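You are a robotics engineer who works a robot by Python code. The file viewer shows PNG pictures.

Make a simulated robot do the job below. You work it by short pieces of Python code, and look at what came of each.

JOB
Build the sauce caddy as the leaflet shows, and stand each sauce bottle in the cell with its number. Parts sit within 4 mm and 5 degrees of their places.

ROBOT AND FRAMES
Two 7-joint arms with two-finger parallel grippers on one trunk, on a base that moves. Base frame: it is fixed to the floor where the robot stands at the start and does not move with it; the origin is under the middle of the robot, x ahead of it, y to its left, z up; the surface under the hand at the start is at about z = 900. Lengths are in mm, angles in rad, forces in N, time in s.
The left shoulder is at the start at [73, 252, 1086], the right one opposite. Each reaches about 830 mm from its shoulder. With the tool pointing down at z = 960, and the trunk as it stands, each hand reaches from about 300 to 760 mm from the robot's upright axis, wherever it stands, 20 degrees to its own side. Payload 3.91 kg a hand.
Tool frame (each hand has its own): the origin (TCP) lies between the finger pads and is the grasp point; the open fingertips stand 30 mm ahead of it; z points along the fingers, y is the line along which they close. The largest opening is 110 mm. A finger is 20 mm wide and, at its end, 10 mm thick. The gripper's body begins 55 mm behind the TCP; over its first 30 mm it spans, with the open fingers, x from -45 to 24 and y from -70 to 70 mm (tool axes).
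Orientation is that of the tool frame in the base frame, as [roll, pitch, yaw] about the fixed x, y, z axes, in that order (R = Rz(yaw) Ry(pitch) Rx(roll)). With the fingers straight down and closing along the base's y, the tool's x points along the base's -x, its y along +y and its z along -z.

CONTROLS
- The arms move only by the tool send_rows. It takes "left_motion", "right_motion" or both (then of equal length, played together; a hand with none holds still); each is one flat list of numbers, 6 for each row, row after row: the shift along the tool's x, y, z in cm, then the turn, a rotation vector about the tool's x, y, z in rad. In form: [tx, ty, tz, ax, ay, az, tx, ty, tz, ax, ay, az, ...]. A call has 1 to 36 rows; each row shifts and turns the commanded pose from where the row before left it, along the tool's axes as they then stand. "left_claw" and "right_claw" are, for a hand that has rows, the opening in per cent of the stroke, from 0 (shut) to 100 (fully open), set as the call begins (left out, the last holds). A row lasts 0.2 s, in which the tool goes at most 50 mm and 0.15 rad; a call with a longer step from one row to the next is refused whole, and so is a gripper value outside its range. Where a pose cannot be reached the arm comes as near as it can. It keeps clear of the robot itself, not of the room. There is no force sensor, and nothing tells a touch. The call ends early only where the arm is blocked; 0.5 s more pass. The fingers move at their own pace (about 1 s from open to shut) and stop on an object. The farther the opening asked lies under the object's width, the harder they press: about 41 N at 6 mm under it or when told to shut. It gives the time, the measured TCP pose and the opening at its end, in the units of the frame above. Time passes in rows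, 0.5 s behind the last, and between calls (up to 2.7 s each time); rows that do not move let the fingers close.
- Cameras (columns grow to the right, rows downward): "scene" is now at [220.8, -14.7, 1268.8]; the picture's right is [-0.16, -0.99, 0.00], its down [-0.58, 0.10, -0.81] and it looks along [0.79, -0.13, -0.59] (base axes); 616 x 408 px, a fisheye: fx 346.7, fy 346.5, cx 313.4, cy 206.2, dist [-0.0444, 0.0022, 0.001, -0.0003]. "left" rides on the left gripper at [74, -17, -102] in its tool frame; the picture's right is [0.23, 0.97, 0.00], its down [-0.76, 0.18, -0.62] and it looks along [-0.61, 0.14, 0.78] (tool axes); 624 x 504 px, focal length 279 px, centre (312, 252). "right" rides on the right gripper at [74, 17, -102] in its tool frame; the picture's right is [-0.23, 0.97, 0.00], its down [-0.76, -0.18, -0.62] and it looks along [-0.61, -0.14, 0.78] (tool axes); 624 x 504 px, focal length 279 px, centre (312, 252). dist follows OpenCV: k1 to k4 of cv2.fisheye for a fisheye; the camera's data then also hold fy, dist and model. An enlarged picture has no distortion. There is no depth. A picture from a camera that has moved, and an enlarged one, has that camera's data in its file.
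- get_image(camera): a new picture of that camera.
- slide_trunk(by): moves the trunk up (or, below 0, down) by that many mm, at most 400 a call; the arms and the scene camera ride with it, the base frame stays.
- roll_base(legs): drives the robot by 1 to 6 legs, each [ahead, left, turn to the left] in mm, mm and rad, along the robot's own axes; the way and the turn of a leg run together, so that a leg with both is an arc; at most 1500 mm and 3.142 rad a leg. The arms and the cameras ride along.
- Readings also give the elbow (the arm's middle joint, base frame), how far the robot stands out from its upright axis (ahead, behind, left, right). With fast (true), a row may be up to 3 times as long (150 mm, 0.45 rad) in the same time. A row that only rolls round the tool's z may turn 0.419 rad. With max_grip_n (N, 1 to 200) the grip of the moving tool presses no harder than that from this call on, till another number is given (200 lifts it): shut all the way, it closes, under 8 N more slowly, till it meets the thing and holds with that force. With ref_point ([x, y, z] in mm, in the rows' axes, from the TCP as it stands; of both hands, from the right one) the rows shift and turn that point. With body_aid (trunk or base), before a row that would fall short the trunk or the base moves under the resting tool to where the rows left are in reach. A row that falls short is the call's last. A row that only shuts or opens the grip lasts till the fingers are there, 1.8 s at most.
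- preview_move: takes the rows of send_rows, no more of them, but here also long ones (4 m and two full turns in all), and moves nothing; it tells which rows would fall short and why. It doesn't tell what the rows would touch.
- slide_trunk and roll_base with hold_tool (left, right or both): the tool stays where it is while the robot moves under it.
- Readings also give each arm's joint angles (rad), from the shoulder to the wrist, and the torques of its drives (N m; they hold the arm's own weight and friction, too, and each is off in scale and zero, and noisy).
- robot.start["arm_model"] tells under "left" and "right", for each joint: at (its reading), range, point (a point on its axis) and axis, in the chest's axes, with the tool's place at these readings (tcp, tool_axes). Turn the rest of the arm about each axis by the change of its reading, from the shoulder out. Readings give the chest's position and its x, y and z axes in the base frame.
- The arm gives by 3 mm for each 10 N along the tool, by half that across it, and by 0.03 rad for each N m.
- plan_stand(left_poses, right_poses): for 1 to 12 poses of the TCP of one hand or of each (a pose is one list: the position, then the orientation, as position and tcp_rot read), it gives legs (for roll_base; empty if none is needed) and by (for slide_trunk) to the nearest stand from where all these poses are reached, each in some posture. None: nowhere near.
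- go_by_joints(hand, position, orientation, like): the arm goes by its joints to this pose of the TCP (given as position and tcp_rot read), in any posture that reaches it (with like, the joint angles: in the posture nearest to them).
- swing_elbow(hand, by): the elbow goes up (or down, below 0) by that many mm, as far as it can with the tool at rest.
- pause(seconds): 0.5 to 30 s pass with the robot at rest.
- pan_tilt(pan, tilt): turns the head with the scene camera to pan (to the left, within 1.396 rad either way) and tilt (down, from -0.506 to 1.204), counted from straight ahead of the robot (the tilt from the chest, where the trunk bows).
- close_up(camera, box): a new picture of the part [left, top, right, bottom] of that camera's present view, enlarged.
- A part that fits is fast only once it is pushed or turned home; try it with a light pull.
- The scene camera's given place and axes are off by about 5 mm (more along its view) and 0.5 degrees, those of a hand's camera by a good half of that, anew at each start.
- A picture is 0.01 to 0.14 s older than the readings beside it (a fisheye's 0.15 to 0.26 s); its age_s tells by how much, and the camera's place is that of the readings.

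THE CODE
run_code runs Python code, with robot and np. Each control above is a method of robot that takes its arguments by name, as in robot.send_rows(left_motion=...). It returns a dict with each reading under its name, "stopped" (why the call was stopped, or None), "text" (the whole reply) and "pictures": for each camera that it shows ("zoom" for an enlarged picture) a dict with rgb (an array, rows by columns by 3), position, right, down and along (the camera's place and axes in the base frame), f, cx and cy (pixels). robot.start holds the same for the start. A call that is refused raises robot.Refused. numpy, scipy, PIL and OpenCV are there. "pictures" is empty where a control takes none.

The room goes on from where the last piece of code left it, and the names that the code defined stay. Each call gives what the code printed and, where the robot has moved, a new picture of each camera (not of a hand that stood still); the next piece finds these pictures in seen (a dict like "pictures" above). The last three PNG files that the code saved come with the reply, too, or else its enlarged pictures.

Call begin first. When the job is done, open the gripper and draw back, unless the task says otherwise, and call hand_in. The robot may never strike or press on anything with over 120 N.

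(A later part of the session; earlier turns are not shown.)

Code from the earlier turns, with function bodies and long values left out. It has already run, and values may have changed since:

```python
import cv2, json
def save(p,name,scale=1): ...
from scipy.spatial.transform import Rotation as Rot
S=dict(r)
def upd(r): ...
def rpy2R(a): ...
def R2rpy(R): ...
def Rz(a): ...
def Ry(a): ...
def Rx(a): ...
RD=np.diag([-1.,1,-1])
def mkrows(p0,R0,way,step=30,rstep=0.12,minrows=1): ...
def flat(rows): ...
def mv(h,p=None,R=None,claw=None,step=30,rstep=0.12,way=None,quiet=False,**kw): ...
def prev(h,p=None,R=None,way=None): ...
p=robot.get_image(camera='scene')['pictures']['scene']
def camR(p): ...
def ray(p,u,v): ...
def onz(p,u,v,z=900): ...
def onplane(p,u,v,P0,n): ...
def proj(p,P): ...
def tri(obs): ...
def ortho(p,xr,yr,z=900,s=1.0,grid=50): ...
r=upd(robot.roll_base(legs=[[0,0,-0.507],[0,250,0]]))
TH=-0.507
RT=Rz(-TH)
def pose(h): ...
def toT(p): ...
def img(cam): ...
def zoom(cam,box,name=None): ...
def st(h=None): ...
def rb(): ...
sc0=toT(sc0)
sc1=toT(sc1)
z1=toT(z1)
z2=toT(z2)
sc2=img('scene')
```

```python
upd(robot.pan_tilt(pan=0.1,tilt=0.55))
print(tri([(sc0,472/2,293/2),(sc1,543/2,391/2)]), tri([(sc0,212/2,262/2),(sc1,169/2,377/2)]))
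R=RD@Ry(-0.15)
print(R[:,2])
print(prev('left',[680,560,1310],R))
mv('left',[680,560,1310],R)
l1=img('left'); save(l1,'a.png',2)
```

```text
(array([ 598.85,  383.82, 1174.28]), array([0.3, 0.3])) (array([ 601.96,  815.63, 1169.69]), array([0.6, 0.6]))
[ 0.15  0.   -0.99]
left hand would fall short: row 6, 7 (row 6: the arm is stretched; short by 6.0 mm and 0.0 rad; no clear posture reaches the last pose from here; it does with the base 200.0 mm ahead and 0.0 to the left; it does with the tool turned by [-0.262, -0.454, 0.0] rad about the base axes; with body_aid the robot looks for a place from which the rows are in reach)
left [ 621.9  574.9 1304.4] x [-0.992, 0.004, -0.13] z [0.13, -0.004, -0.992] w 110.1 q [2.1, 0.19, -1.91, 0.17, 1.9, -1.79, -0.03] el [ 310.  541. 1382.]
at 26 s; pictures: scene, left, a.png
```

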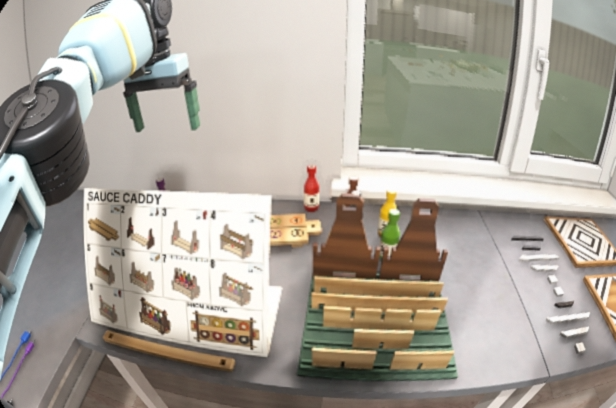

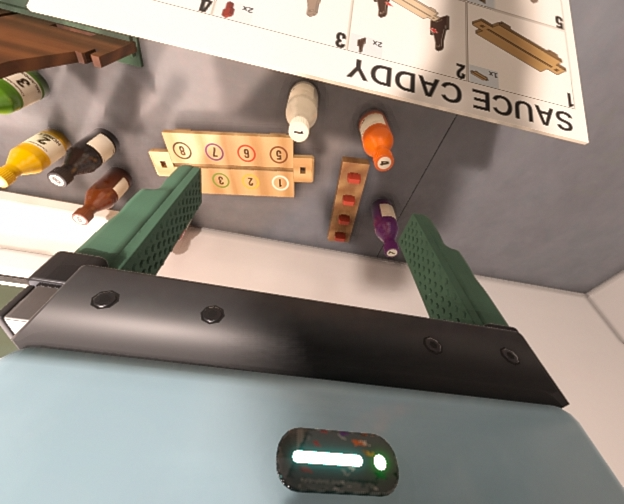

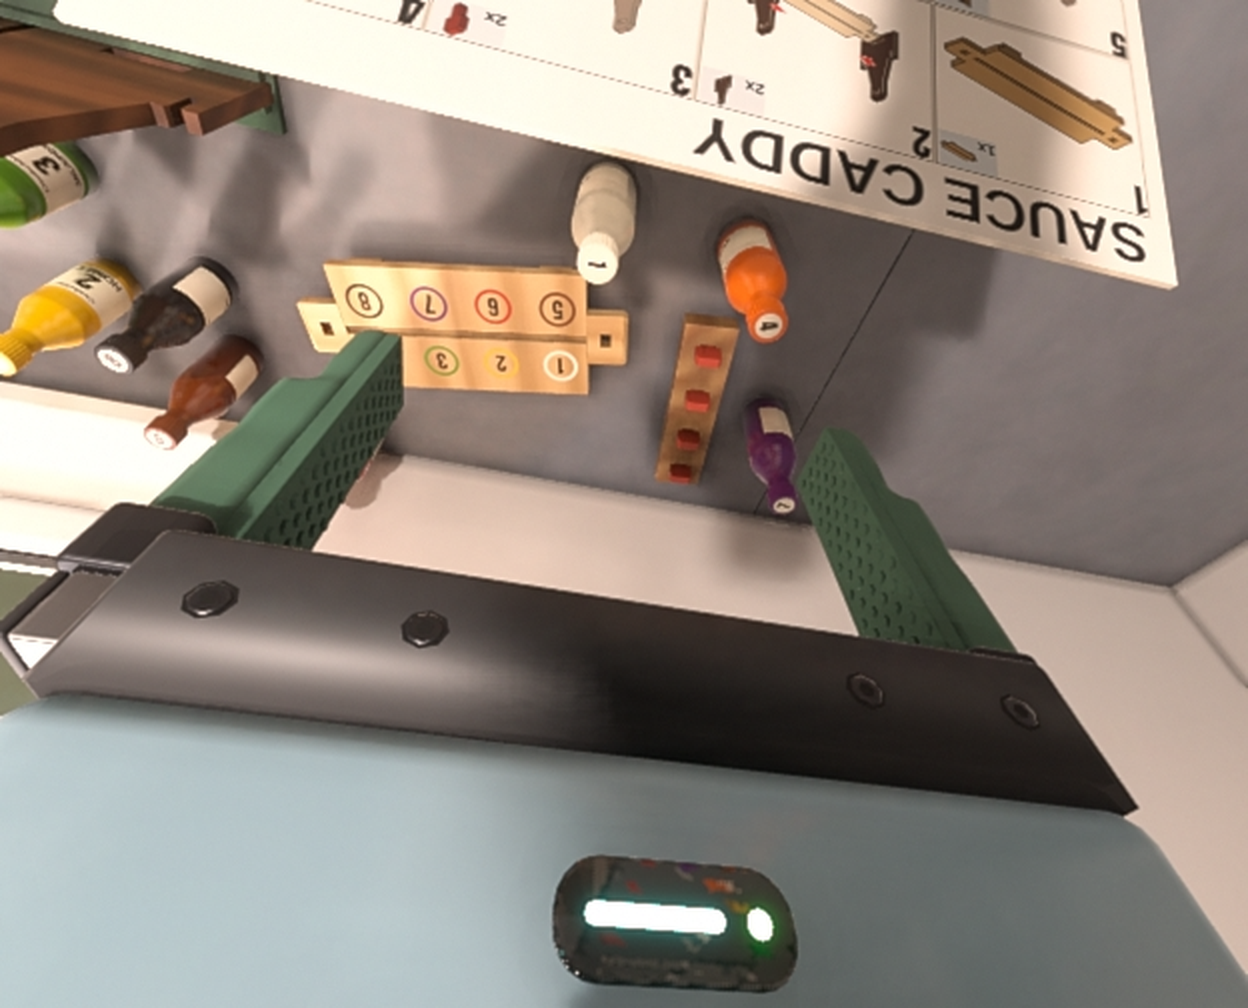

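```python
print(S['text'])
save(ortho(l1,[600,1150],[0,1000],s=1.2,grid=50),'a.png')
zl1=zoom('left',[140,60,330,250],'b.png')
zl2=zoom('left',[280,90,440,270],'c.png')
```

```text
time_s: 26.0
left_position: [822.8, 200.6, 1304.4]
left_tcp_rot: [-3.138, 0.13, 2.631]
left_width: 110.1
left_joint angles: [2.1, 0.188, -1.911, 0.171, 1.902, -1.787, -0.03]
left_joint torques: [20.57, -1.79, 1.18, -1.39, -0.05, 0.07, 0.08]
left_elbow: [533.8, 322.6, 1382.3]
left hand out of reach, approached as far as the arm can: row 12 (row 12: the arm is stretched; short by 6.0 mm and 0.0 rad)
right_position: [155.2, -288.3, 1230.0]
right_tcp_rot: [3.141, 0.001, 2.634]
right_width: 110.1
right_joint angles: [2.03, 1.513, -1.361, 2.129, -1.246, 2.012, -2.449]
right_joint torques: [4.59, -5.26, 5.64, -1.81, 0.09, -0.01, -0.28]
right_elbow: [-119.1, -314.0, 1280.5]
left joints allow a turn about the tool's z of: [0.0, 0.0]
trunk travel left (down, up): [-514.0, 1.0]
robot x, y, heading: [124.1, 219.6, -0.508]
stands out: [659.0, 280.0, 393.0, 650.0]
chest position: [108.6, 229.3, 1262.0]
chest axes: [[0.8675, -0.4816, -0.1247], [0.4854, 0.8743, 0.0001], [0.109, -0.0606, 0.9922]]
head pan, tilt: [0.098, 0.55]
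at 26 s; pictures: a.png, b.png, c.png
```

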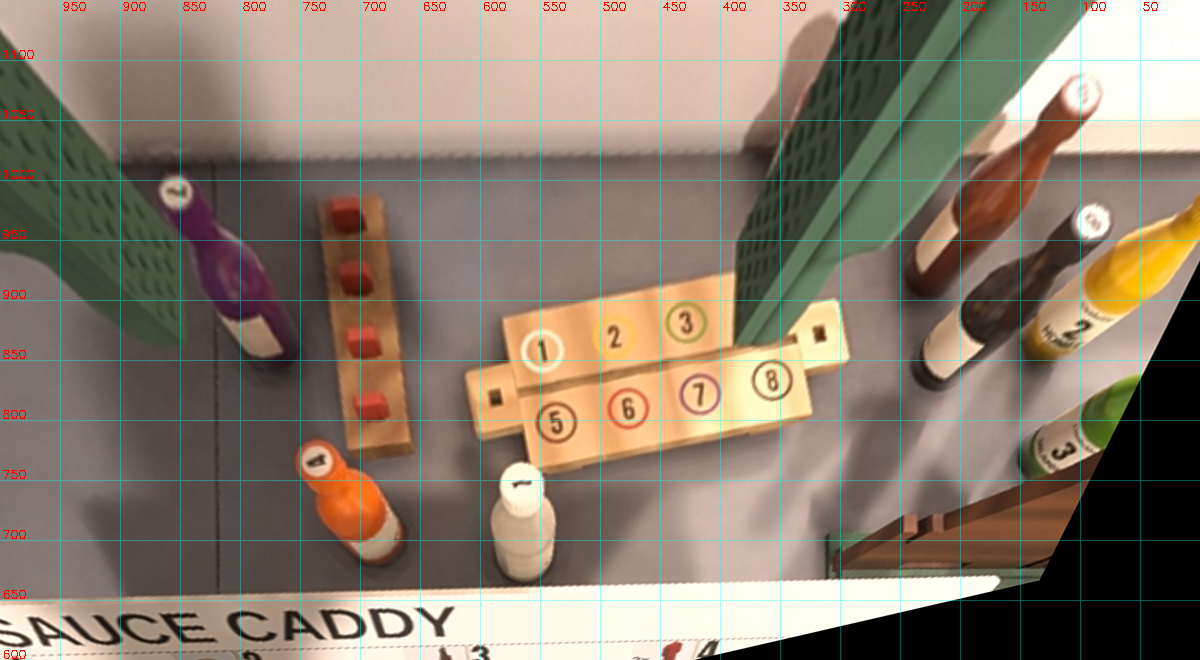

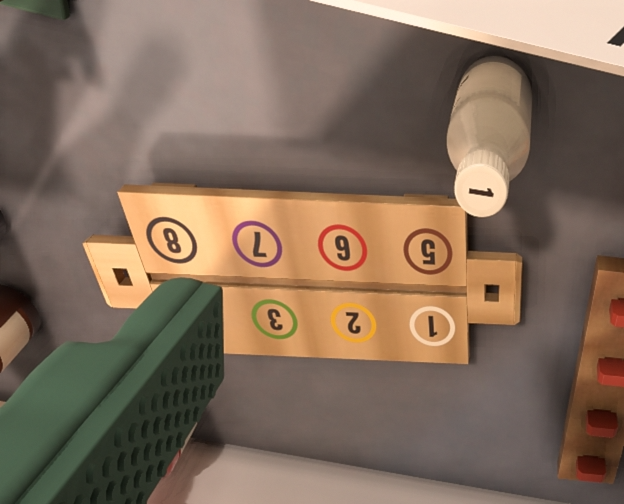

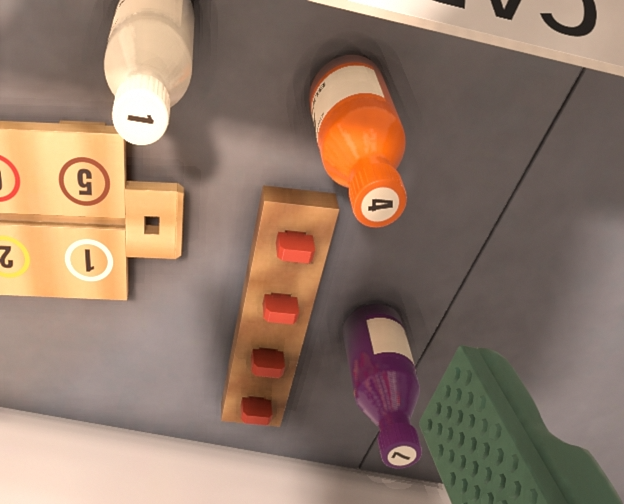

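```python
import time
mv('left',[450,560,1310],RD)
def bpose(p,R): return [float(x) for x in RT.T@np.array(p,float)]+[float(x) for x in R2rpy(RT.T@R)]
for P,R in [([850,450,1000],RD),([950,450,1000],RD),([1000,360,1050],RD),([850,450,1200],RD),([970,700,950],RD@Ry(-0.6))]:
    try:
        r=robot.plan_stand(left_poses=[bpose(P,R)]); print(P,{k:v for k,v in r.items() if k in('legs','by','text')})
    except Exception as e: print(P,e)
```

```text
left [ 451.1  559.1 1313.5] x [-1.0, -0.005, 0.0] z [-0.0, 0.001, -1.0] w 110.1 q [2.36, 0.79, -1.83, 1.48, 2.01, -1.84, 0.69] el [ 207.  726. 1410.]
[850, 450, 1000] {'text': 'legs: [[300.0, 0.0, 0.0]]\nby: -100.0', 'legs': [[300.0, 0.0, 0.0]], 'by': -100.0}
[950, 450, 1000] {'text': 'legs: [[300.0, 0.0, 0.0], [0.0, 0.0, -0.524]]\nby: 0.0', 'legs': [[300.0, 0.0, 0.0], [0.0, 0.0, -0.524]], 'by': 0.0}
[1000, 360, 1050] {'text': 'legs: [[225.0, 75.0, 0.0], [0.0, 0.0, -1.571]]\nby: 0.0', 'legs': [[225.0, 75.0, 0.0], [0.0, 0.0, -1.571]], 'by': 0.0}
[850, 450, 1200] {'text': 'legs: [[300.0, 0.0, 0.0], [0.0, 0.0, -0.262]]\nby: 0.0', 'legs': [[300.0, 0.0, 0.0], [0.0, 0.0, -0.262]], 'by': 0.0}
[970, 700, 950] {'text': 'legs: [[300.0, 150.0, 0.0]]\nby: -100.0', 'legs': [[300.0, 150.0, 0.0]], 'by': -100.0}
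at 28 s; pictures: scene, left
```

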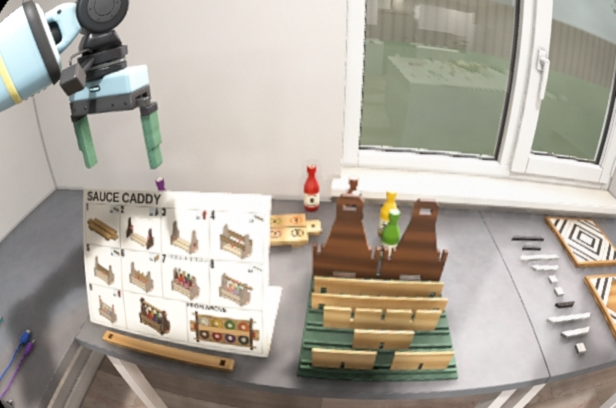

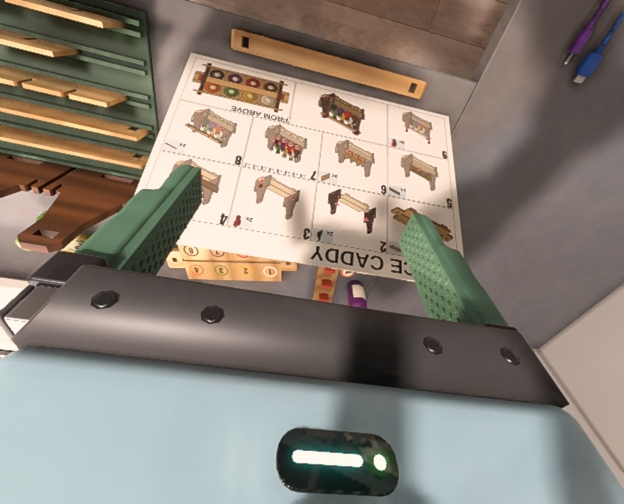

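```python
R=Rz(1.57)@RD@Ry(-0.3)
t=prev('right',[270,-230,1230],R);print(t)
if t.startswith('every'):
    mv('right',[270,-230,1230],R)
    r1=img('right'); save(r1['rgb'][::-1,::-1],'a.png',1.6)
```

```text
right hand would fall short: row 3, 4, 5, 6, 7, 8 (row 3: joint 7 at its end (1 is at the shoulder); short by 4.0 mm and 0.122 rad; another posture of the arm reaches the last pose; with body_aid the robot looks for a place from which the rows are in reach)
at 28 s; pictures: scene
```

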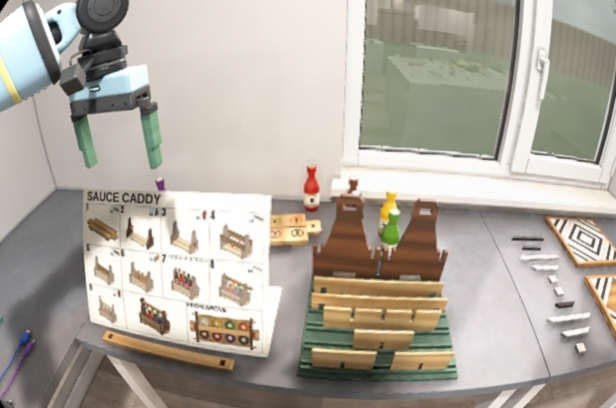

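```python
AM=robot.start['arm_model']
def chest():
    return RT@np.array(S['chest position'],float), RT@np.array(S['chest axes'],float).T
def _rot(a,t):
    K=np.array([[0,-a[2],a[1]],[a[2],0,-a[0]],[-a[1],a[0],0]]); return np.eye(3)+np.sin(t)*K+(1-np.cos(t))*K@K
AMn={h:dict(at=np.array(AM[h]['at']),rg=np.array(AM[h]['range']),pt=np.array(AM[h]['point']),ax=np.array([np.array(a)/np.linalg.norm(a) for a in AM[h]['axis']]),tcp=np.array(AM[h]['tcp']),R=np.array(AM[h]['tool_axes']).T) for h in('left','right')}
def fk(h,q,ch=None):
    m=AMn[h]; c,C=ch if ch is not None else chest()
    R=C.copy();t=c.copy();pts=[];axs=[]
    for i in range(7):
        pts.append(R@m['pt'][i]+t);axs.append(R@m['ax'][i])
        Ri=_rot(m['ax'][i],q[i]-m['at'][i])
        t=t+R@(m['pt'][i]-Ri@m['pt'][i]);R=R@Ri
    return R@m['tcp']+t,R@m['R'],np.array(pts),np.array(axs)
for h in('left','right'):
    p,R,pts,axs=fk(h,S[h+'_joint angles']); print(p,pose(h)[0]); print(R-pose(h)[1]); print(pts)
R=Rz(-1.57)@RD@Ry(-0.3)
t=prev('left',[280,680,1310],R);print(t)
if t.startswith('every'):
    mv('left',[280,680,1310],R)
    r1=img('left'); save(r1['rgb'][::-1,::-1],'a.png',1.6)
```

```text
[ 451.3   559.19 1313.59] [ 451.09  559.06 1313.5 ]
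[[-0. -0.  0.]
 [-0.  0. -0.]
 [-0. -0.  0.]]
[[   2.2   435.32 1259.44]
 [   2.19  505.32 1259.45]
 [  57.15  576.51 1302.83]
 [ 206.31  722.43 1410.65]
 [ 294.51  685.94 1448.78]
 [ 451.23  559.16 1503.57]
 [ 451.23  559.18 1448.56]]
[ 275.81 -176.4  1230.36] [ 276.01 -177.51 1230.7 ]
[[-0. -0. -0.]
 [-0.  0. -0.]
 [ 0. -0.  0.]]
[[   2.27   71.32 1259.41]
 [   2.28    1.31 1259.4 ]
 [   7.98  -98.38 1261.32]
 [  46.89 -329.11 1281.25]
 [ 130.37 -296.84 1331.64]
 [ 276.01 -176.15 1420.35]
 [ 275.97 -176.23 1365.42]]
every row is in reach
left [ 279.   680.3 1309.7] x [-0.004, 0.955, -0.296] z [0.001, -0.296, -0.955] w 110.1 q [2.43, 1.45, -1.64, 1.86, 2.18, -2.01, -0.91] el [  53.  832. 1306.]
at 31 s; pictures: scene, left, a.png
```

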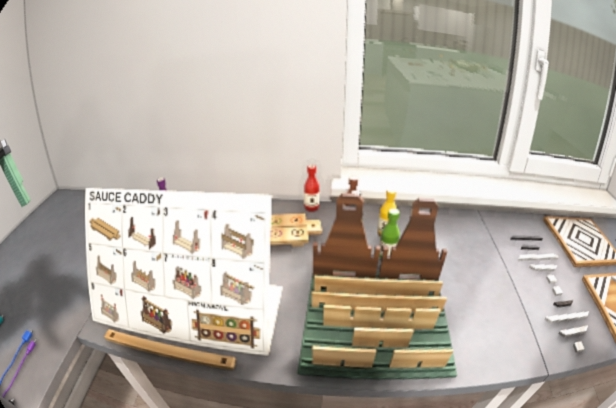

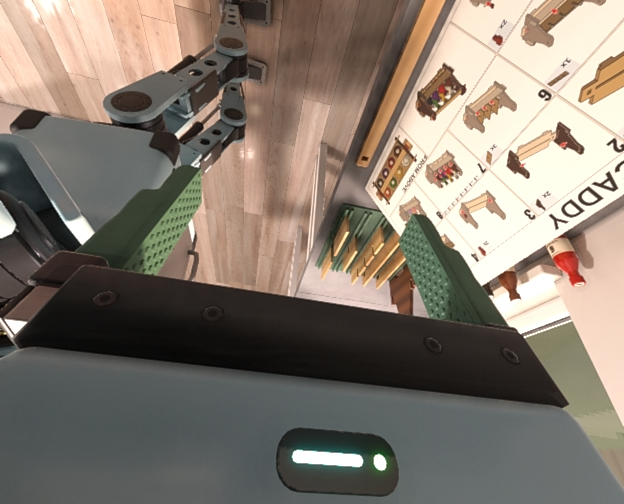

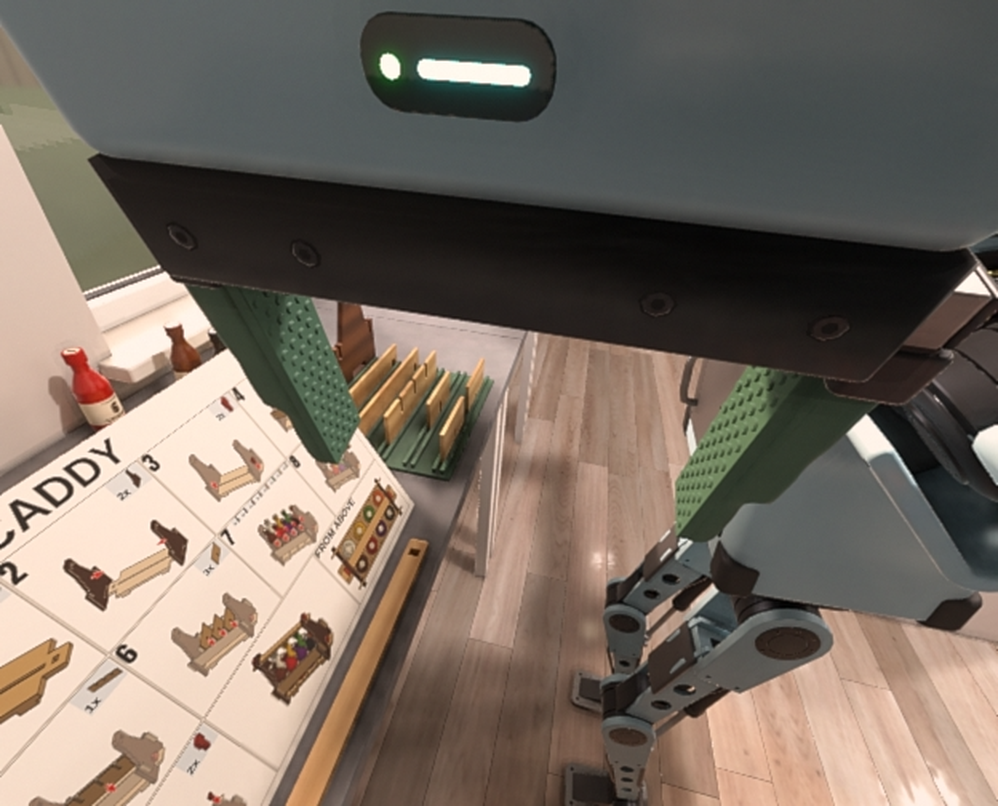

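```python
for nm,(u,v),vv in [('chest corner',(180,150),380),('knee',(247,45),380),('knee r',(244,115),130),('foot',(270,15),380),('foot r',(266,70),130),('hip',(135,103),420),('handle',(190,265),252)]:
    print(nm,onplane(r1,u,v,[0,vv,0],[0,1,0]))
R=Rz(-1.9)@RD@Ry(-0.45)
t=prev('left',[300,680,1310],R);print(t)
if t.startswith('every'):
    mv('left',[300,680,1310],R,claw=0)
    r2=img('left'); save(r2['rgb'][::-1,::-1],'a.png',1.6)
```

```text
chest corner [ 49.24 380.   919.64]
knee [ 75.23 380.   373.81]
knee r [ 66.71 130.   348.37]
foot [101.74 380.    72.69]
foot r [ 88.3  130.   -54.82]
hip [-47.9  420.   861.16]
handle [ 108.03  252.   1103.82]
every row is in reach
left [ 301.4  680.8 1309.7] x [0.295, 0.853, -0.43] z [-0.12, -0.413, -0.903] w 0.0 q [2.49, 1.38, -1.83, 1.7, 2.3, -2.0, -1.31] el [  69.  828. 1322.]
at 34 s; pictures: scene, right, left, a.png
```

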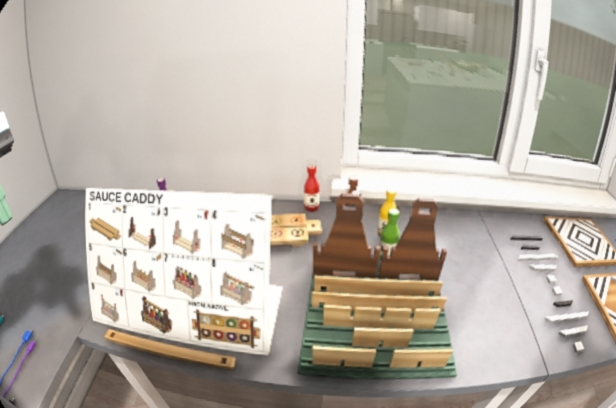

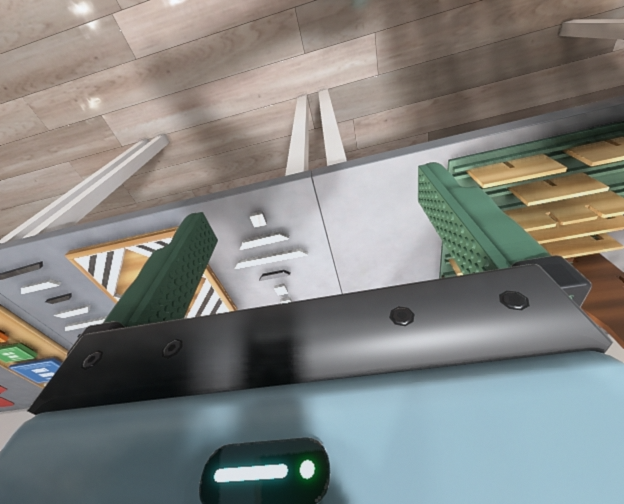

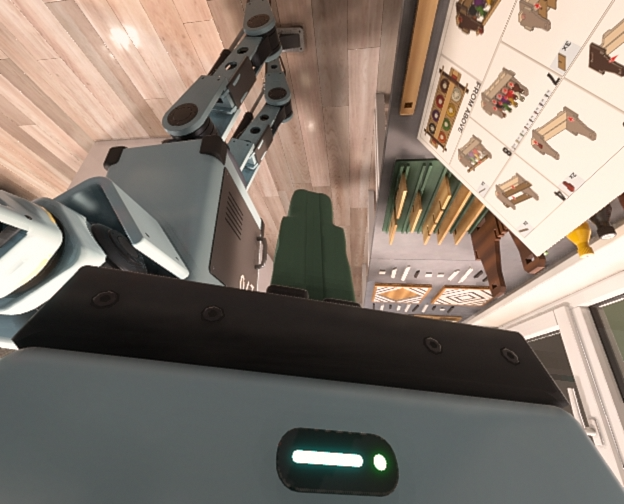

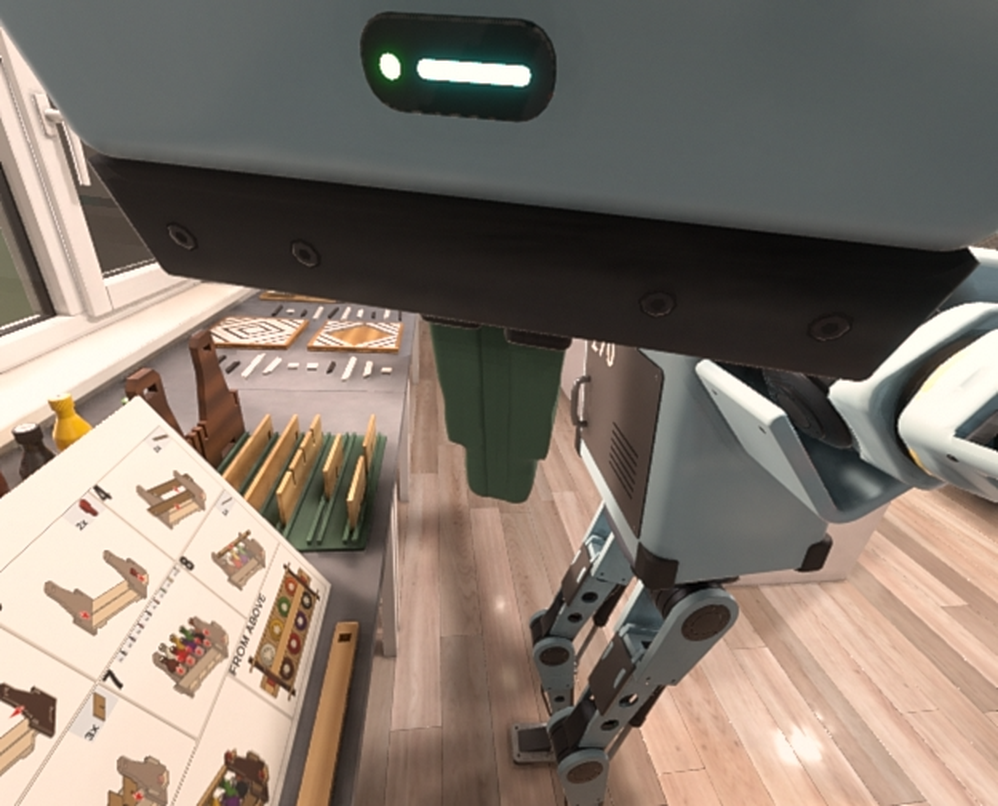

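```python
mv('left',[310,520,1300],RD@Ry(-0.4),claw=100)
mv('right',[310,-10,1290],RD@Ry(-0.4))
def goto(u,v,hd=0,**kw):
    u0,v0,h0=rb()
    d=Rz(-h0)[:2,:2]@np.array([u-u0,v-v0])
    legs=[]
    if np.linalg.norm(d)>3: legs.append([float(d[0]),float(d[1]),0])
    if abs(hd-h0)>0.01: legs.append([0,0,float(hd-h0)])
    if legs: upd(robot.roll_base(legs=legs,**kw))
    rb()
goto(0,570); st()
```

```text
left [ 308.5  518.8 1300.9] x [-0.921, 0.002, -0.389] z [0.389, -0.0, -0.921] w 110.0 q [2.64, 1.11, -1.83, 2.3, 1.92, -1.6, 1.16] el [ 104.  790. 1406.]
right [ 309.3  -11.2 1289.2] x [-0.922, -0.003, -0.387] z [0.387, -0.005, -0.922] w 110.1 q [2.13, 1.11, -1.28, 2.32, -1.32, 1.81, -1.9] el [ 156. -282. 1342.]
robot uv [  1.9 252.4] head -0.001 chest [ -20.  252. 1264.] out [331.0, 280.0, 605.0, 604.0] trunk [-517.0, -3.0]
robot uv [ -0.4 565.7] head -0.003 chest [ -23.  567. 1263.] out [331.0, 280.0, 605.0, 604.0] trunk [-516.0, -2.0]
left [ 302.8  835.1 1300. ] x [-0.921, 0.002, -0.389] z [0.389, -0.0, -0.921] w 110.0 q [2.64, 1.11, -1.83, 2.3, 1.92, -1.6, 1.16] el [ 102. 1102. 1402.]
right [ 307.5  303.3 1289.5] x [-0.922, -0.004, -0.387] z [0.387, -0.003, -0.922] w 110.1 q [2.13, 1.11, -1.27, 2.32, -1.32, 1.8, -1.9] el [ 151.   31. 1345.]
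at 43 s; pictures: scene, right, left
```

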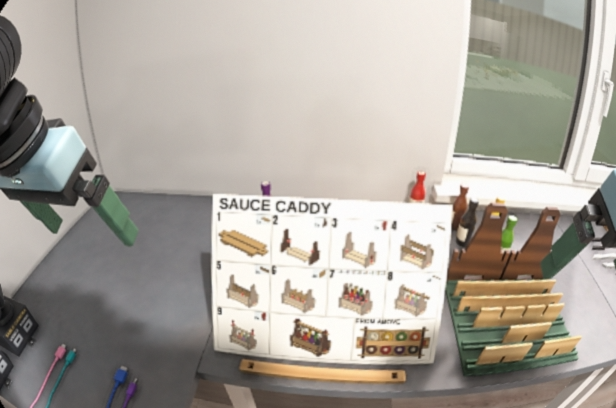

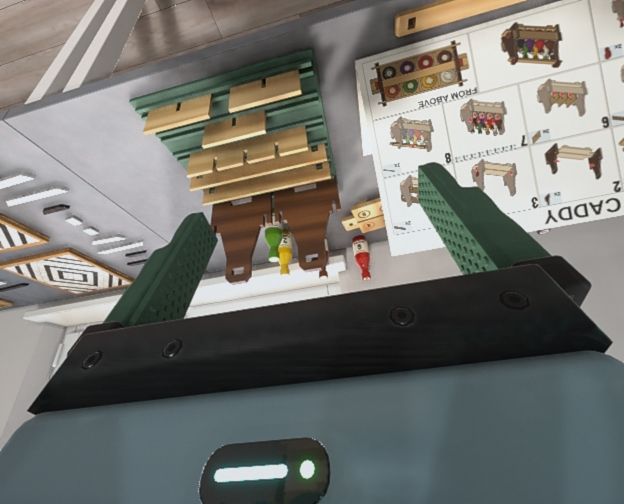

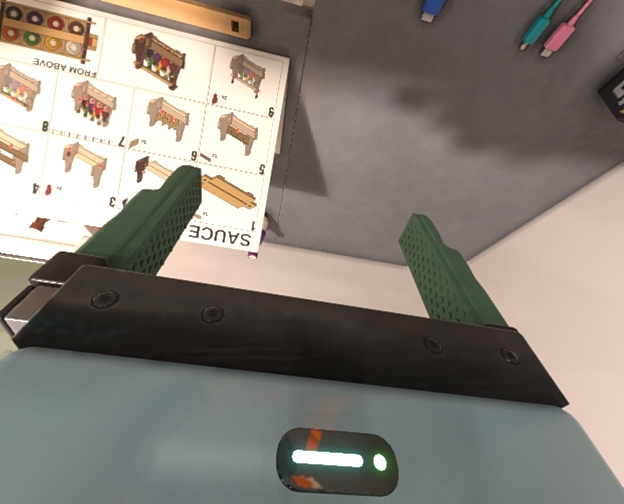

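```python
CAMP={'left':np.array([74,-17,-102.]),'right':np.array([74,17,-102.])}
def lookpose(h,L,d,R,a=(-0.38,0,0.925)):
    return np.array(L,float)-d*R@np.array(a)-R@CAMP[h]
def shot(h,box=None):
    r=robot.close_up(camera=h,box=[float(b) for b in box]) if box is not None else robot.get_image(camera=h)
    p=toT(r['pictures']['zoom' if box is not None else h]); p['hand']=h; p['tcp']=pose(h); p['w']=S[h+'_width']
    return p
CAL={'left':[],'right':[]}
Lc=np.array([530,600,1036.]); nL=np.array([-0.889,0,0.458])
def calrun(h,specs):
    for yaw,pit,roll,d in specs:
        R=Rz(yaw)@RD@Ry(-pit)@Rot.from_rotvec(roll*np.array([-0.38,0,0.925])).as_matrix()
        P=lookpose(h,Lc,d,R)
        cl=min((P+R@np.array(c)-Lc)@nL for c in [(0,65,30),(0,-65,30),(-45,70,-55),(-45,-70,-55),(-45,70,-135),(-45,-70,-135),(-50,0,-230)])
        t=prev(h,P,R)
        if cl<50 or not t.startswith('every'): print('skip',(yaw,pit,roll,d),round(cl),t[:90]); continue
        mv(h,P,R,quiet=True); upd(robot.pause(seconds=0.6))
        CAL[h].append(shot(h,[126,0,498,300])); print('ok',(yaw,pit,roll,d),P.round(),round(cl))
calrun('left',[(0,0.4,0,330),(-0.5,0.4,0,330),(-0.5,0.8,0.5,300),(0,0.8,0,280),(0,0.5,0.9,300),(0.4,0.4,0.4,320),(0.4,0.3,-0.4,330),(0,0.5,-0.8,300),(-0.4,0.5,-0.7,380),(0,0.15,0,380),(-0.7,0.3,-0.3,330),(0,0.5,0,400)])
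mv('left',[310,840,1300],RD@Ry(-0.4))
```

```text
ok (0, 0.4, 0, 330) [ 404.  617. 1203.] 166
ok (-0.5, 0.4, 0, 330) [ 427.  676. 1203.] 119
ok (-0.5, 0.8, 0.5, 300) [ 397.  674. 1134.] 115
ok (0, 0.8, 0, 280) [ 395.  617. 1122.] 131
ok (0, 0.5, 0.9, 300) [ 412.  587. 1172.] 131
ok (0.4, 0.4, 0.4, 320) [ 421.  558. 1199.] 136
ok (0.4, 0.3, -0.4, 330) [ 412.  580. 1209.] 132
ok (0, 0.5, -0.8, 300) [ 397.  633. 1154.] 137
ok (-0.4, 0.5, -0.7, 380) [ 365.  705. 1207.] 193
ok (0, 0.15, 0, 380) [ 423.  617. 1272.] 186
ok (-0.7, 0.3, -0.3, 330) [ 459.  693. 1211.] 95
ok (0, 0.5, 0, 400) [ 333.  617. 1234.] 241
left [ 308.   838.5 1301.5] x [-0.919, -0.004, -0.393] z [0.393, -0.001, -0.919] w 110.0 q [2.4, 1.14, -1.5, 2.29, 1.89, -1.74, 1.19] el [ 129. 1110. 1364.]
at 75 s; pictures: scene, left, 100_zoom.png, 104_zoom.png, 108_zoom.png
```

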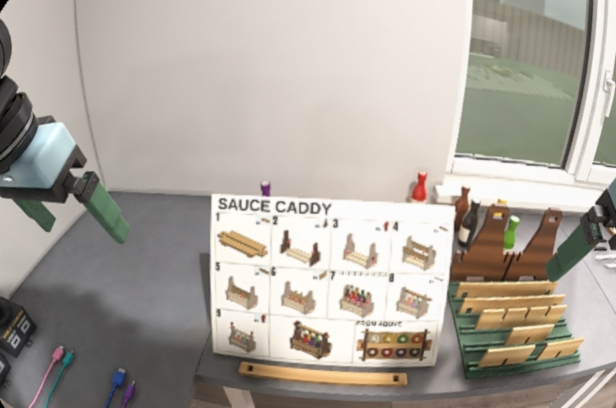

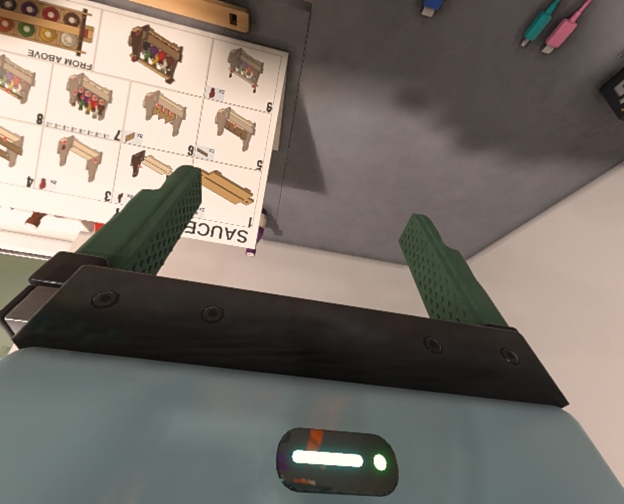

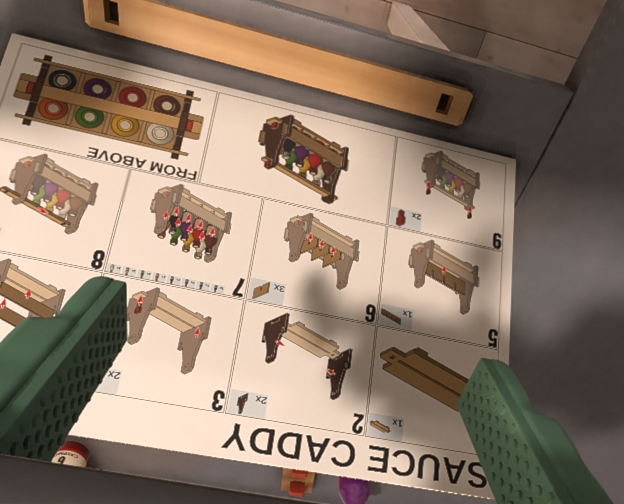

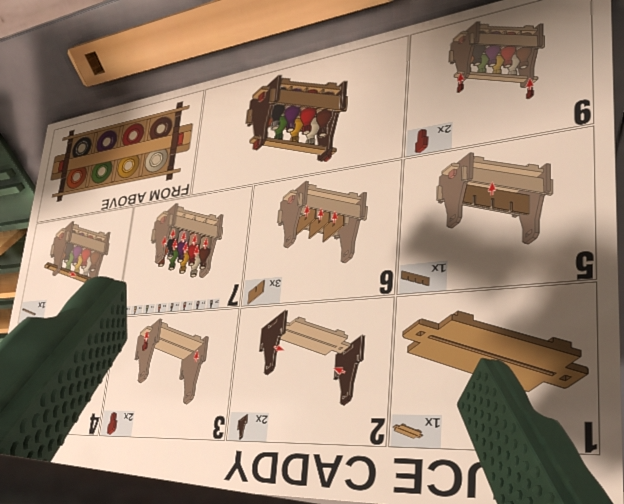

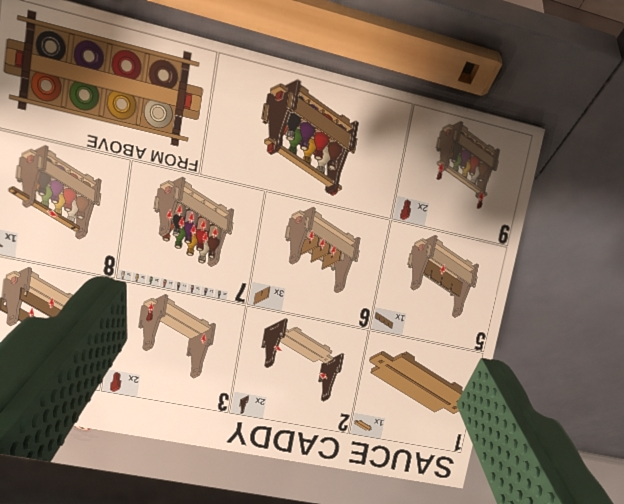

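```python
calrun('right',[(0,0.4,0,330),(0.5,0.4,0,330),(0.5,0.8,-0.5,300),(0,0.8,0,280),(0,0.5,-0.9,300),(-0.4,0.4,-0.4,320),(-0.4,0.3,0.4,330),(0,0.5,0.8,300),(0.4,0.5,0.7,380),(0,0.15,0,380),(0.7,0.3,0.3,330),(0,0.5,0,400)])
mv('right',[310,300,1300],RD@Ry(-0.4))
refz=zoom('scene',[205,160,460,400])
e1=np.array([0,-1,0.]); e2=np.array([-0.458,0,-0.889])
def planewarp(p,O,e1,e2,w,h,s):
    a,b=np.meshgrid(np.arange(w*s)/s,np.arange(h*s)/s)
    P=O+a[...,None]*e1+b[...,None]*e2
    uv=np.nan_to_num(proj(p,P),nan=-10).astype(np.float32)
    return cv2.remap(p['rgb'],uv[...,0],uv[...,1],cv2.INTER_CUBIC),uv
O=Lc-230*e1-170*e2
ims=[planewarp(p,O,e1,e2,460,340,1)[0] for p in [refz,CAL['left'][0],CAL['left'][5],CAL['right'][0]]]
save(np.vstack([np.hstack(ims[:2]),np.hstack(ims[2:])]),'a.png')
for h in CAL:
    for p in CAL[h][:3]:
        P,R=p['tcp']; print(h,R.T@(p['position']-P),np.round(camR(p)@R,4).tolist(),p['f'],p['cx'],p['cy'])
```

```text
ok (0, 0.4, 0, 330) [ 404.  583. 1203.] 166
ok (0.5, 0.4, 0, 330) [ 427.  524. 1203.] 119
ok (0.5, 0.8, -0.5, 300) [ 397.  526. 1134.] 115
ok (0, 0.8, 0, 280) [ 395.  583. 1122.] 131
ok (0, 0.5, -0.9, 300) [ 412.  613. 1172.] 131
ok (-0.4, 0.4, -0.4, 320) [ 421.  642. 1199.] 136
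ok (-0.4, 0.3, 0.4, 330) [ 412.  620. 1209.] 132
ok (0, 0.5, 0.8, 300) [ 397.  567. 1154.] 137
ok (0.4, 0.5, 0.7, 380) [ 365.  495. 1207.] 193
ok (0, 0.15, 0, 380) [ 423.  583. 1272.] 186
ok (0.7, 0.3, 0.3, 330) [ 459.  507. 1211.] 95
ok (0, 0.5, 0, 400) [ 333.  583. 1234.] 241
right [ 311.4  299.5 1300.3] x [-0.922, 0.005, -0.387] z [0.387, -0.001, -0.922] w 110.1 q [2.45, 1.12, -1.52, 2.29, -1.24, 1.73, -1.94] el [ 134.   28. 1369.]
left [  72.38  -17.02 -102.59] [[0.2271, 0.9739, -0.0022], [-0.7627, 0.1766, -0.6221], [-0.6055, 0.1429, 0.783]] 467.5 312.0 422.7
left [  73.03  -17.82 -104.07] [[0.2269, 0.974, 0.0001], [-0.762, 0.1777, -0.6227], [-0.6065, 0.1413, 0.7824]] 467.5 312.0 422.7
left [  73.64  -16.36 -102.66] [[0.2268, 0.9739, -0.0008], [-0.761, 0.1766, -0.6244], [-0.608, 0.1422, 0.7811]] 467.5 312.0 422.7
right [  74.45   16.71 -103.86] [[-0.2251, 0.9744, -0.0004], [-0.7625, -0.1763, -0.6225], [-0.6066, -0.1397, 0.7826]] 467.5 312.0 422.7
right [  72.72   18.81 -103.69] [[-0.227, 0.9739, 0.001], [-0.7623, -0.177, -0.6225], [-0.6061, -0.1421, 0.7826]] 467.5 312.0 422.7
right [  74.42   17.26 -101.96] [[-0.2287, 0.9735, 0.0027], [-0.7614, -0.1772, -0.6237], [-0.6067, -0.1447, 0.7817]] 467.5 312.0 422.7
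at 106 s; pictures: scene, right, a.png
```

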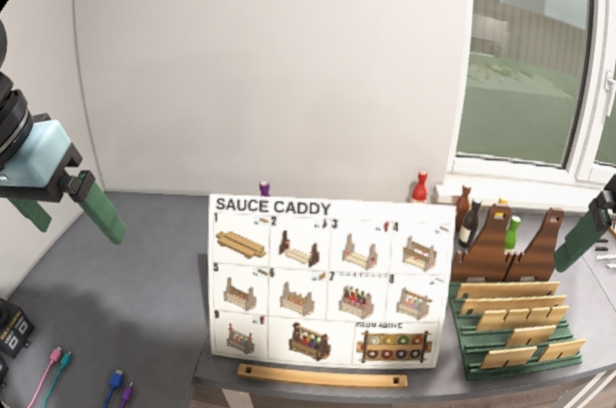

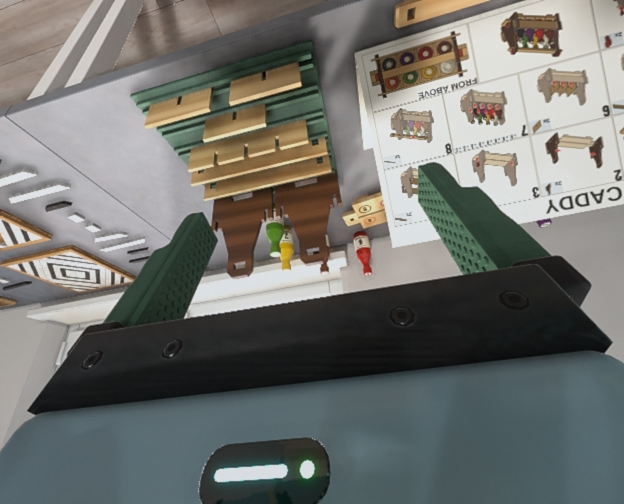

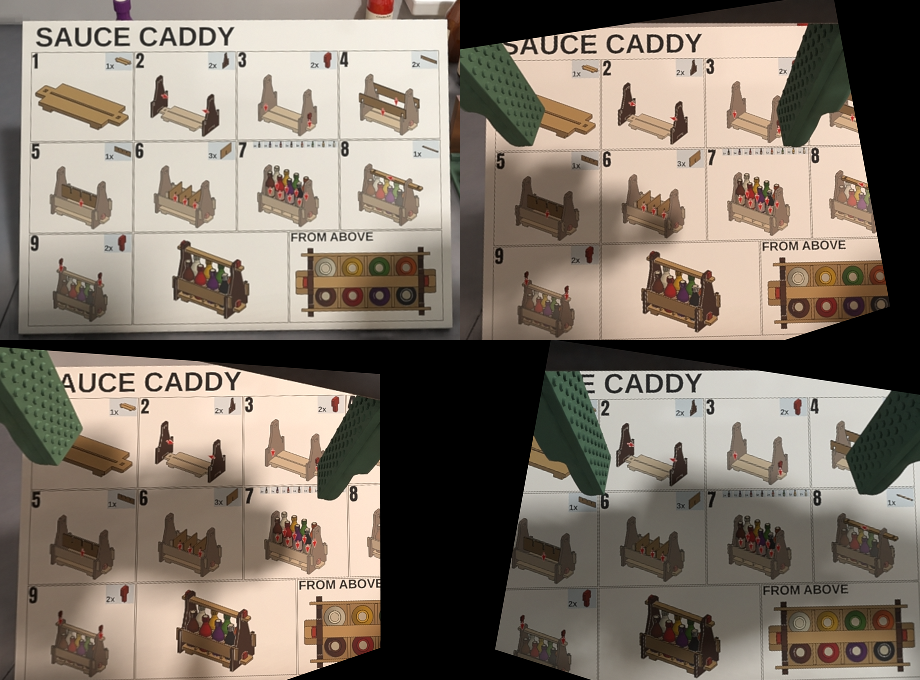

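```python
from scipy.optimize import least_squares
s_=2
def norm_im(im):
    g=cv2.cvtColor(im,cv2.COLOR_RGB2GRAY).astype(np.float32)+5
    g=np.log(g); return cv2.GaussianBlur(g,(0,0),1.3)-cv2.GaussianBlur(g,(0,0),8)
refw,_=planewarp(refz,O,e1,e2,460,340,s_); refn=norm_im(refw)
m=np.zeros(refn.shape,np.uint8); m[60:640,70:880]=255
feat=cv2.goodFeaturesToTrack(refn,300,0.03,22,mask=m,blockSize=15)[:,0].round().astype(int)
def match(p):
    w,uv=planewarp(p,O,e1,e2,460,340,s_); n=norm_im(w); out={}
    for i,(x,y) in enumerate(feat):
        hw=20;sr=22
        if x-hw-sr<0 or y-hw-sr<0 or y+hw+sr+1>n.shape[0] or x+hw+sr+1>n.shape[1]: continue
        c=cv2.matchTemplate(n[y-hw-sr:y+hw+sr+1,x-hw-sr:x+hw+sr+1],refn[y-hw:y+hw+1,x-hw:x+hw+1],cv2.TM_CCOEFF_NORMED)
        j,k=np.unravel_index(c.argmax(),c.shape)
        if c[j,k]<0.88 or j in(0,2*sr) or k in(0,2*sr): continue
        dx=0.5*(c[j,k-1]-c[j,k+1])/(c[j,k-1]-2*c[j,k]+c[j,k+1]); dy=0.5*(c[j-1,k]-c[j+1,k])/(c[j-1,k]-2*c[j,k]+c[j+1,k])
        P=O+(x+k-sr+dx)/s_*e1+(y+j-sr+dy)/s_*e2
        out[i]=proj(p,P)
    return out
ALL=CAL['left']+CAL['right']
for p in ALL: p['m']=match(p)
print([len(p['m']) for p in ALL])
# free BA: per-picture pose, homography from ref texture to plane
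ft=(feat/s_-np.array([230,170]))
def pts3(x):
    H=np.eye(3)+np.append(x[:8],0).reshape(3,3)*np.array([[1,1,100],[1,1,100],[.01,.01,0]])
    q=np.c_[ft,np.ones(len(ft))]@H.T; q=q[:,:2]/q[:,2:]
    n=np.cross(e1,e2)
    return Lc+q[:,:1]*e1+q[:,1:]*e2+(x[8]*100+q[:,:1]*x[9]+q[:,1:]*x[10])*n
def corr(p,d,src='cam'):
    q=dict(p); C=camR(p); o=np.array(p['position'])
    C2=Rot.from_rotvec(d[3:6]).as_matrix().T@C
    q['position']=o+C.T@d[:3]; q['right'],q['down'],q['along']=C2
    return q
def resid(x,sp,sr):
    X=pts3(x[:11]); out=[]
    for i,p in enumerate(ALL):
        he=x[11:17] if p['hand']=='left' else x[17:23]
        d=x[23+6*i:29+6*i]
        q=corr(p,he+d); idx=list(p['m']); e=(proj(q,X[idx])-np.array([p['m'][k] for k in idx])).ravel()/0.3
        out.append(e/np.sqrt(1+(e/2)**2)); out.append(d[:3]/sp); out.append(d[3:]/sr)
    return np.concatenate(out)
x0=np.zeros(23+6*len(ALL))
sol=least_squares(resid,x0,args=(0.7,0.002),x_scale='jac',max_nfev=30)
x=sol.x; print('rms',np.sqrt(np.mean(sol.fun**2))*0.3)
print('left',x[11:14],x[14:17]*1000,'right',x[17:20],x[20:23]*1000, 'plane',np.round(x[:11],4).tolist())
D=x[23:].reshape(-1,6); print('per-picture sd',D[:,:3].std(0),D[:,3:].std(0)*1000)
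cov=np.linalg.inv(sol.jac.T@sol.jac); print('sd',np.sqrt(np.diag(cov))[11:23]*np.array([1,1,1,1e3,1e3,1e3]*2))
```

```text
[76, 19, 16, 84, 83, 110, 91, 100, 22, 26, 16, 132, 45, 53, 105, 74, 46, 15, 13, 62, 73, 18, 31, 82]
rms 0.4348719678573027
left [-0.64 -6.28 15.09] [-1.88 -0.27 -0.55] right [ 0.47 -1.82 18.68] [-3.75  1.89 -4.22] plane [-0.0314, 0.0084, 0.0328, -0.0056, -0.0418, 0.0063, -0.0041, 0.0047, 0.0032, 0.0228, -0.0387]
per-picture sd [1.2  1.22 0.75] [1.74 1.76 1.43]
sd [0.55 0.69 1.69 1.27 1.57 2.29 0.56 0.74 1.69 1.3  1.65 2.25]
at 106 s; pictures: none, as the robot has not moved
```

```python
sift=cv2.SIFT_create(3000)
def u8(n): return np.clip(128+n*200,0,255).astype(np.uint8)
kr,dr=sift.detectAndCompute(u8(refn),None)
def match2(p,thr=0.8):
    w,uv=planewarp(p,O,e1,e2,460,340,s_); n=norm_im(w)
    k,d=sift.detectAndCompute(u8(n),None)
    mm=[a for a,b in cv2.BFMatcher().knnMatch(dr,d,k=2) if a.distance<0.8*b.distance]
    A=np.float32([kr[a.queryIdx].pt for a in mm]);B=np.float32([k[a.trainIdx].pt for a in mm])
    ok=np.linalg.norm(A-B,axis=1)<60
    H,inl=cv2.findHomography(A[ok],B[ok],cv2.RANSAC,2.0)
    n=cv2.warpPerspective(n,H,(n.shape[1],n.shape[0]),flags=cv2.INTER_CUBIC|cv2.WARP_INVERSE_MAP); out={}
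    for i,(x,y) in enumerate(feat):
        hw=20;sr=4
        c=cv2.matchTemplate(n[y-hw-sr:y+hw+sr+1,x-hw-sr:x+hw+sr+1],refn[y-hw:y+hw+1,x-hw:x+hw+1],cv2.TM_CCOEFF_NORMED)
        j,k=np.unravel_index(c.argmax(),c.shape)
        if c[j,k]<thr or j in(0,2*sr) or k in(0,2*sr): continue
        dx=0.5*(c[j,k-1]-c[j,k+1])/(c[j,k-1]-2*c[j,k]+c[j,k+1]); dy=0.5*(c[j-1,k]-c[j+1,k])/(c[j-1,k]-2*c[j,k]+c[j+1,k])
        q=H@np.array([x+k-sr+dx,y+j-sr+dy,1]); q=q[:2]/q[2]
        out[i]=proj(p,O+q[0]/s_*e1+q[1]/s_*e2)
    return out
for p in ALL: p['m']=match2(p)
print([len(p['m']) for p in ALL])
sol=least_squares(resid,x0,args=(0.7,0.002),x_scale='jac',max_nfev=40)
x=sol.x; print('rms',np.sqrt(np.mean(sol.fun**2))*0.3,sol.nfev)
print('left',x[11:14],x[14:17]*1000,'right',x[17:20],x[20:23]*1000, 'plane',np.round(x[:11],4).tolist())
D=x[23:].reshape(-1,6); print('per-picture sd',D[:,:3].std(0),D[:,3:].std(0)*1000)
X=pts3(x[:11])
for i,p in enumerate(ALL):
    q=corr(p,(x[11:17] if p['hand']=='left' else x[17:23])+D[i]); idx=list(p['m']); e=proj(q,X[idx])-np.array([p['m'][k] for k in idx])
    print(i,np.median(np.abs(e)).round(2),D[i,:3],D[i,3:]*1000)
```

```text
[139, 157, 118, 91, 107, 128, 119, 103, 161, 159, 160, 165, 149, 141, 110, 102, 109, 136, 129, 110, 159, 156, 151, 166]
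rms 0.07947001788738473 30
left [ 1.67 -0.4   1.25] [-1.5   1.8   1.88] right [1.63 0.99 5.06] [-1.57  3.39 -0.79] plane [-0.0245, 0.0096, 0.0659, -0.0021, -0.0368, 0.0295, -0.0028, 0.0075, -0.1245, 0.0199, -0.0491]
per-picture sd [0.55 0.51 0.67] [0.94 0.81 0.76]
0 0.03 [ 0.04  0.75 -0.75] [-0.95 -0.97 -0.3 ]
1 0.03 [0.48 0.06 1.09] [ 0.8   1.11 -0.08]
2 0.05 [-0.56  0.07 -0.15] [ 1.04  0.69 -0.11]
3 0.05 [-0.21 -0.44 -1.16] [-0.32 -0.22  0.29]
4 0.05 [-0.46  0.3   0.39] [-0.43 -1.06 -0.45]
5 0.04 [ 0.4  -1.25  0.06] [-0.01  0.67  0.56]
6 0.03 [ 0.31 -0.63 -0.05] [ 0.83 -0.66  0.77]
7 0.05 [ 0.12 -0.43 -0.4 ] [0.46 0.49 0.44]
8 0.03 [ 0.78  0.1  -0.22] [-0.9  -0.17 -0.45]
9 0.02 [0.33 0.71 0.88] [-1.3  -0.68  0.94]
10 0.03 [-0.45  0.43  0.9 ] [ 2.09  0.36 -1.1 ]
11 0.03 [-0.77  0.32 -0.59] [-1.3   0.42 -0.5 ]
12 0.03 [ 0.49 -0.71  0.64] [-0.64 -0.71  0.2 ]
13 0.03 [-0.78 -0.06  0.23] [-0.37  0.44  0.91]
14 0.04 [0.09 0.46 0.59] [-0.72 -1.6   0.24]
15 0.05 [-0.47 -0.51  0.89] [-1.39 -0.78 -0.57]
16 0.05 [-0.94  0.77 -0.63] [-0.17 -1.63 -1.01]
17 0.04 [ 0.17 -0.07  0.3 ] [-1.15  0.39 -0.84]
18 0.04 [ 0.2   0.12 -1.06] [-0.01  0.87 -0.06]
19 0.04 [-0.52 -0.55 -0.64] [1.45 0.23 0.26]
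20 0.03 [ 1.22 -0.34 -0.16] [ 1.1   0.7  -1.27]
21 0.03 [ 0.05 -0.11  1.04] [0.72 0.06 2.11]
22 0.03 [ 0.82  0.59 -0.77] [ 0.85  0.98 -0.57]
23 0.03 [-0.32  0.39 -0.43] [0.33 1.05 0.6 ]
at 106 s; pictures: none, as the robot has not moved
```

```python
TRUE=[corr(p,(x[11:17] if p['hand']=='left' else x[17:23])+D[i]) for i,p in enumerate(ALL)]
for h in('left','right'):
    A=[];B=[]
    for p,q in zip(ALL,TRUE):
        if p['hand']!=h: continue
        P,R=p['tcp']; C=camR(q).T; o=q['position']
        # tcp in true camera frame (from tcp reading) ; and given camera in true camera frame
        A.append(np.r_[C.T@(P-o),Rot.from_matrix(C.T@R).as_rotvec()*1000])
        Pc=np.array(p['position'])-R@CAMP[h]
        B.append(np.r_[C.T@(p['position']-o),Rot.from_matrix(C.T@camR(p).T).as_rotvec()*1000])
    A=np.array(A);B=np.array(B)
    print(h,'tcp sd',A.std(0),'cam sd',B.std(0),'corr',[round(np.corrcoef(A[:,k],B[:,k])[0,1],2) for k in range(6)])
for i in range(4):
    r=robot.pause(seconds=0.5) if i%2==0 else robot.get_image(camera='right')
    print({k:r.get(k) for k in('time_s','right_position','right_tcp_rot','right_joint angles','chest position','robot x, y, heading')}, r['pictures'].get('right',{}).get('position'))
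```

```text
left tcp sd [0.38 0.54 0.43 1.3  1.14 0.7 ] cam sd [0.46 0.56 0.67 1.02 0.69 0.58] corr [np.float64(-0.36), np.float64(0.7), np.float64(-0.48), np.float64(-0.47), np.float64(-0.05), np.float64(0.61)]
right tcp sd [0.48 0.55 0.56 1.54 1.49 1.16] cam sd [0.61 0.46 0.68 0.87 0.91 0.9 ] corr [np.float64(-0.08), np.float64(0.04), np.float64(0.08), np.float64(-0.48), np.float64(0.49), np.float64(-0.24)]
{'time_s': 106.4, 'right_position': [417.5, 110.7, 1300.3], 'right_tcp_rot': [3.14, 0.397, 2.629], 'right_joint angles': [2.45, 1.119, -1.52, 2.286, -1.236, 1.733, -1.937], 'chest position': [263.3, 502.3, 1256.2], 'robot x, y, heading': [274.4, 494.8, -0.512]} None
{'time_s': None, 'right_position': None, 'right_tcp_rot': None, 'right_joint angles': None, 'chest position': None, 'robot x, y, heading': None} [ 333.4  178.4 1367.3]
{'time_s': 106.9, 'right_position': [417.5, 110.7, 1300.3], 'right_tcp_rot': [3.14, 0.397, 2.629], 'right_joint angles': [2.45, 1.119, -1.52, 2.286, -1.236, 1.733, -1.937], 'chest position': [263.3, 502.2, 1256.2], 'robot x, y, heading': [274.4, 494.8, -0.512]} None
{'time_s': None, 'right_position': None, 'right_tcp_rot': None, 'right_joint angles': None, 'chest position': None, 'robot x, y, heading': None} [ 333.4  178.4 1367.3]
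at 107 s; pictures: scene
```

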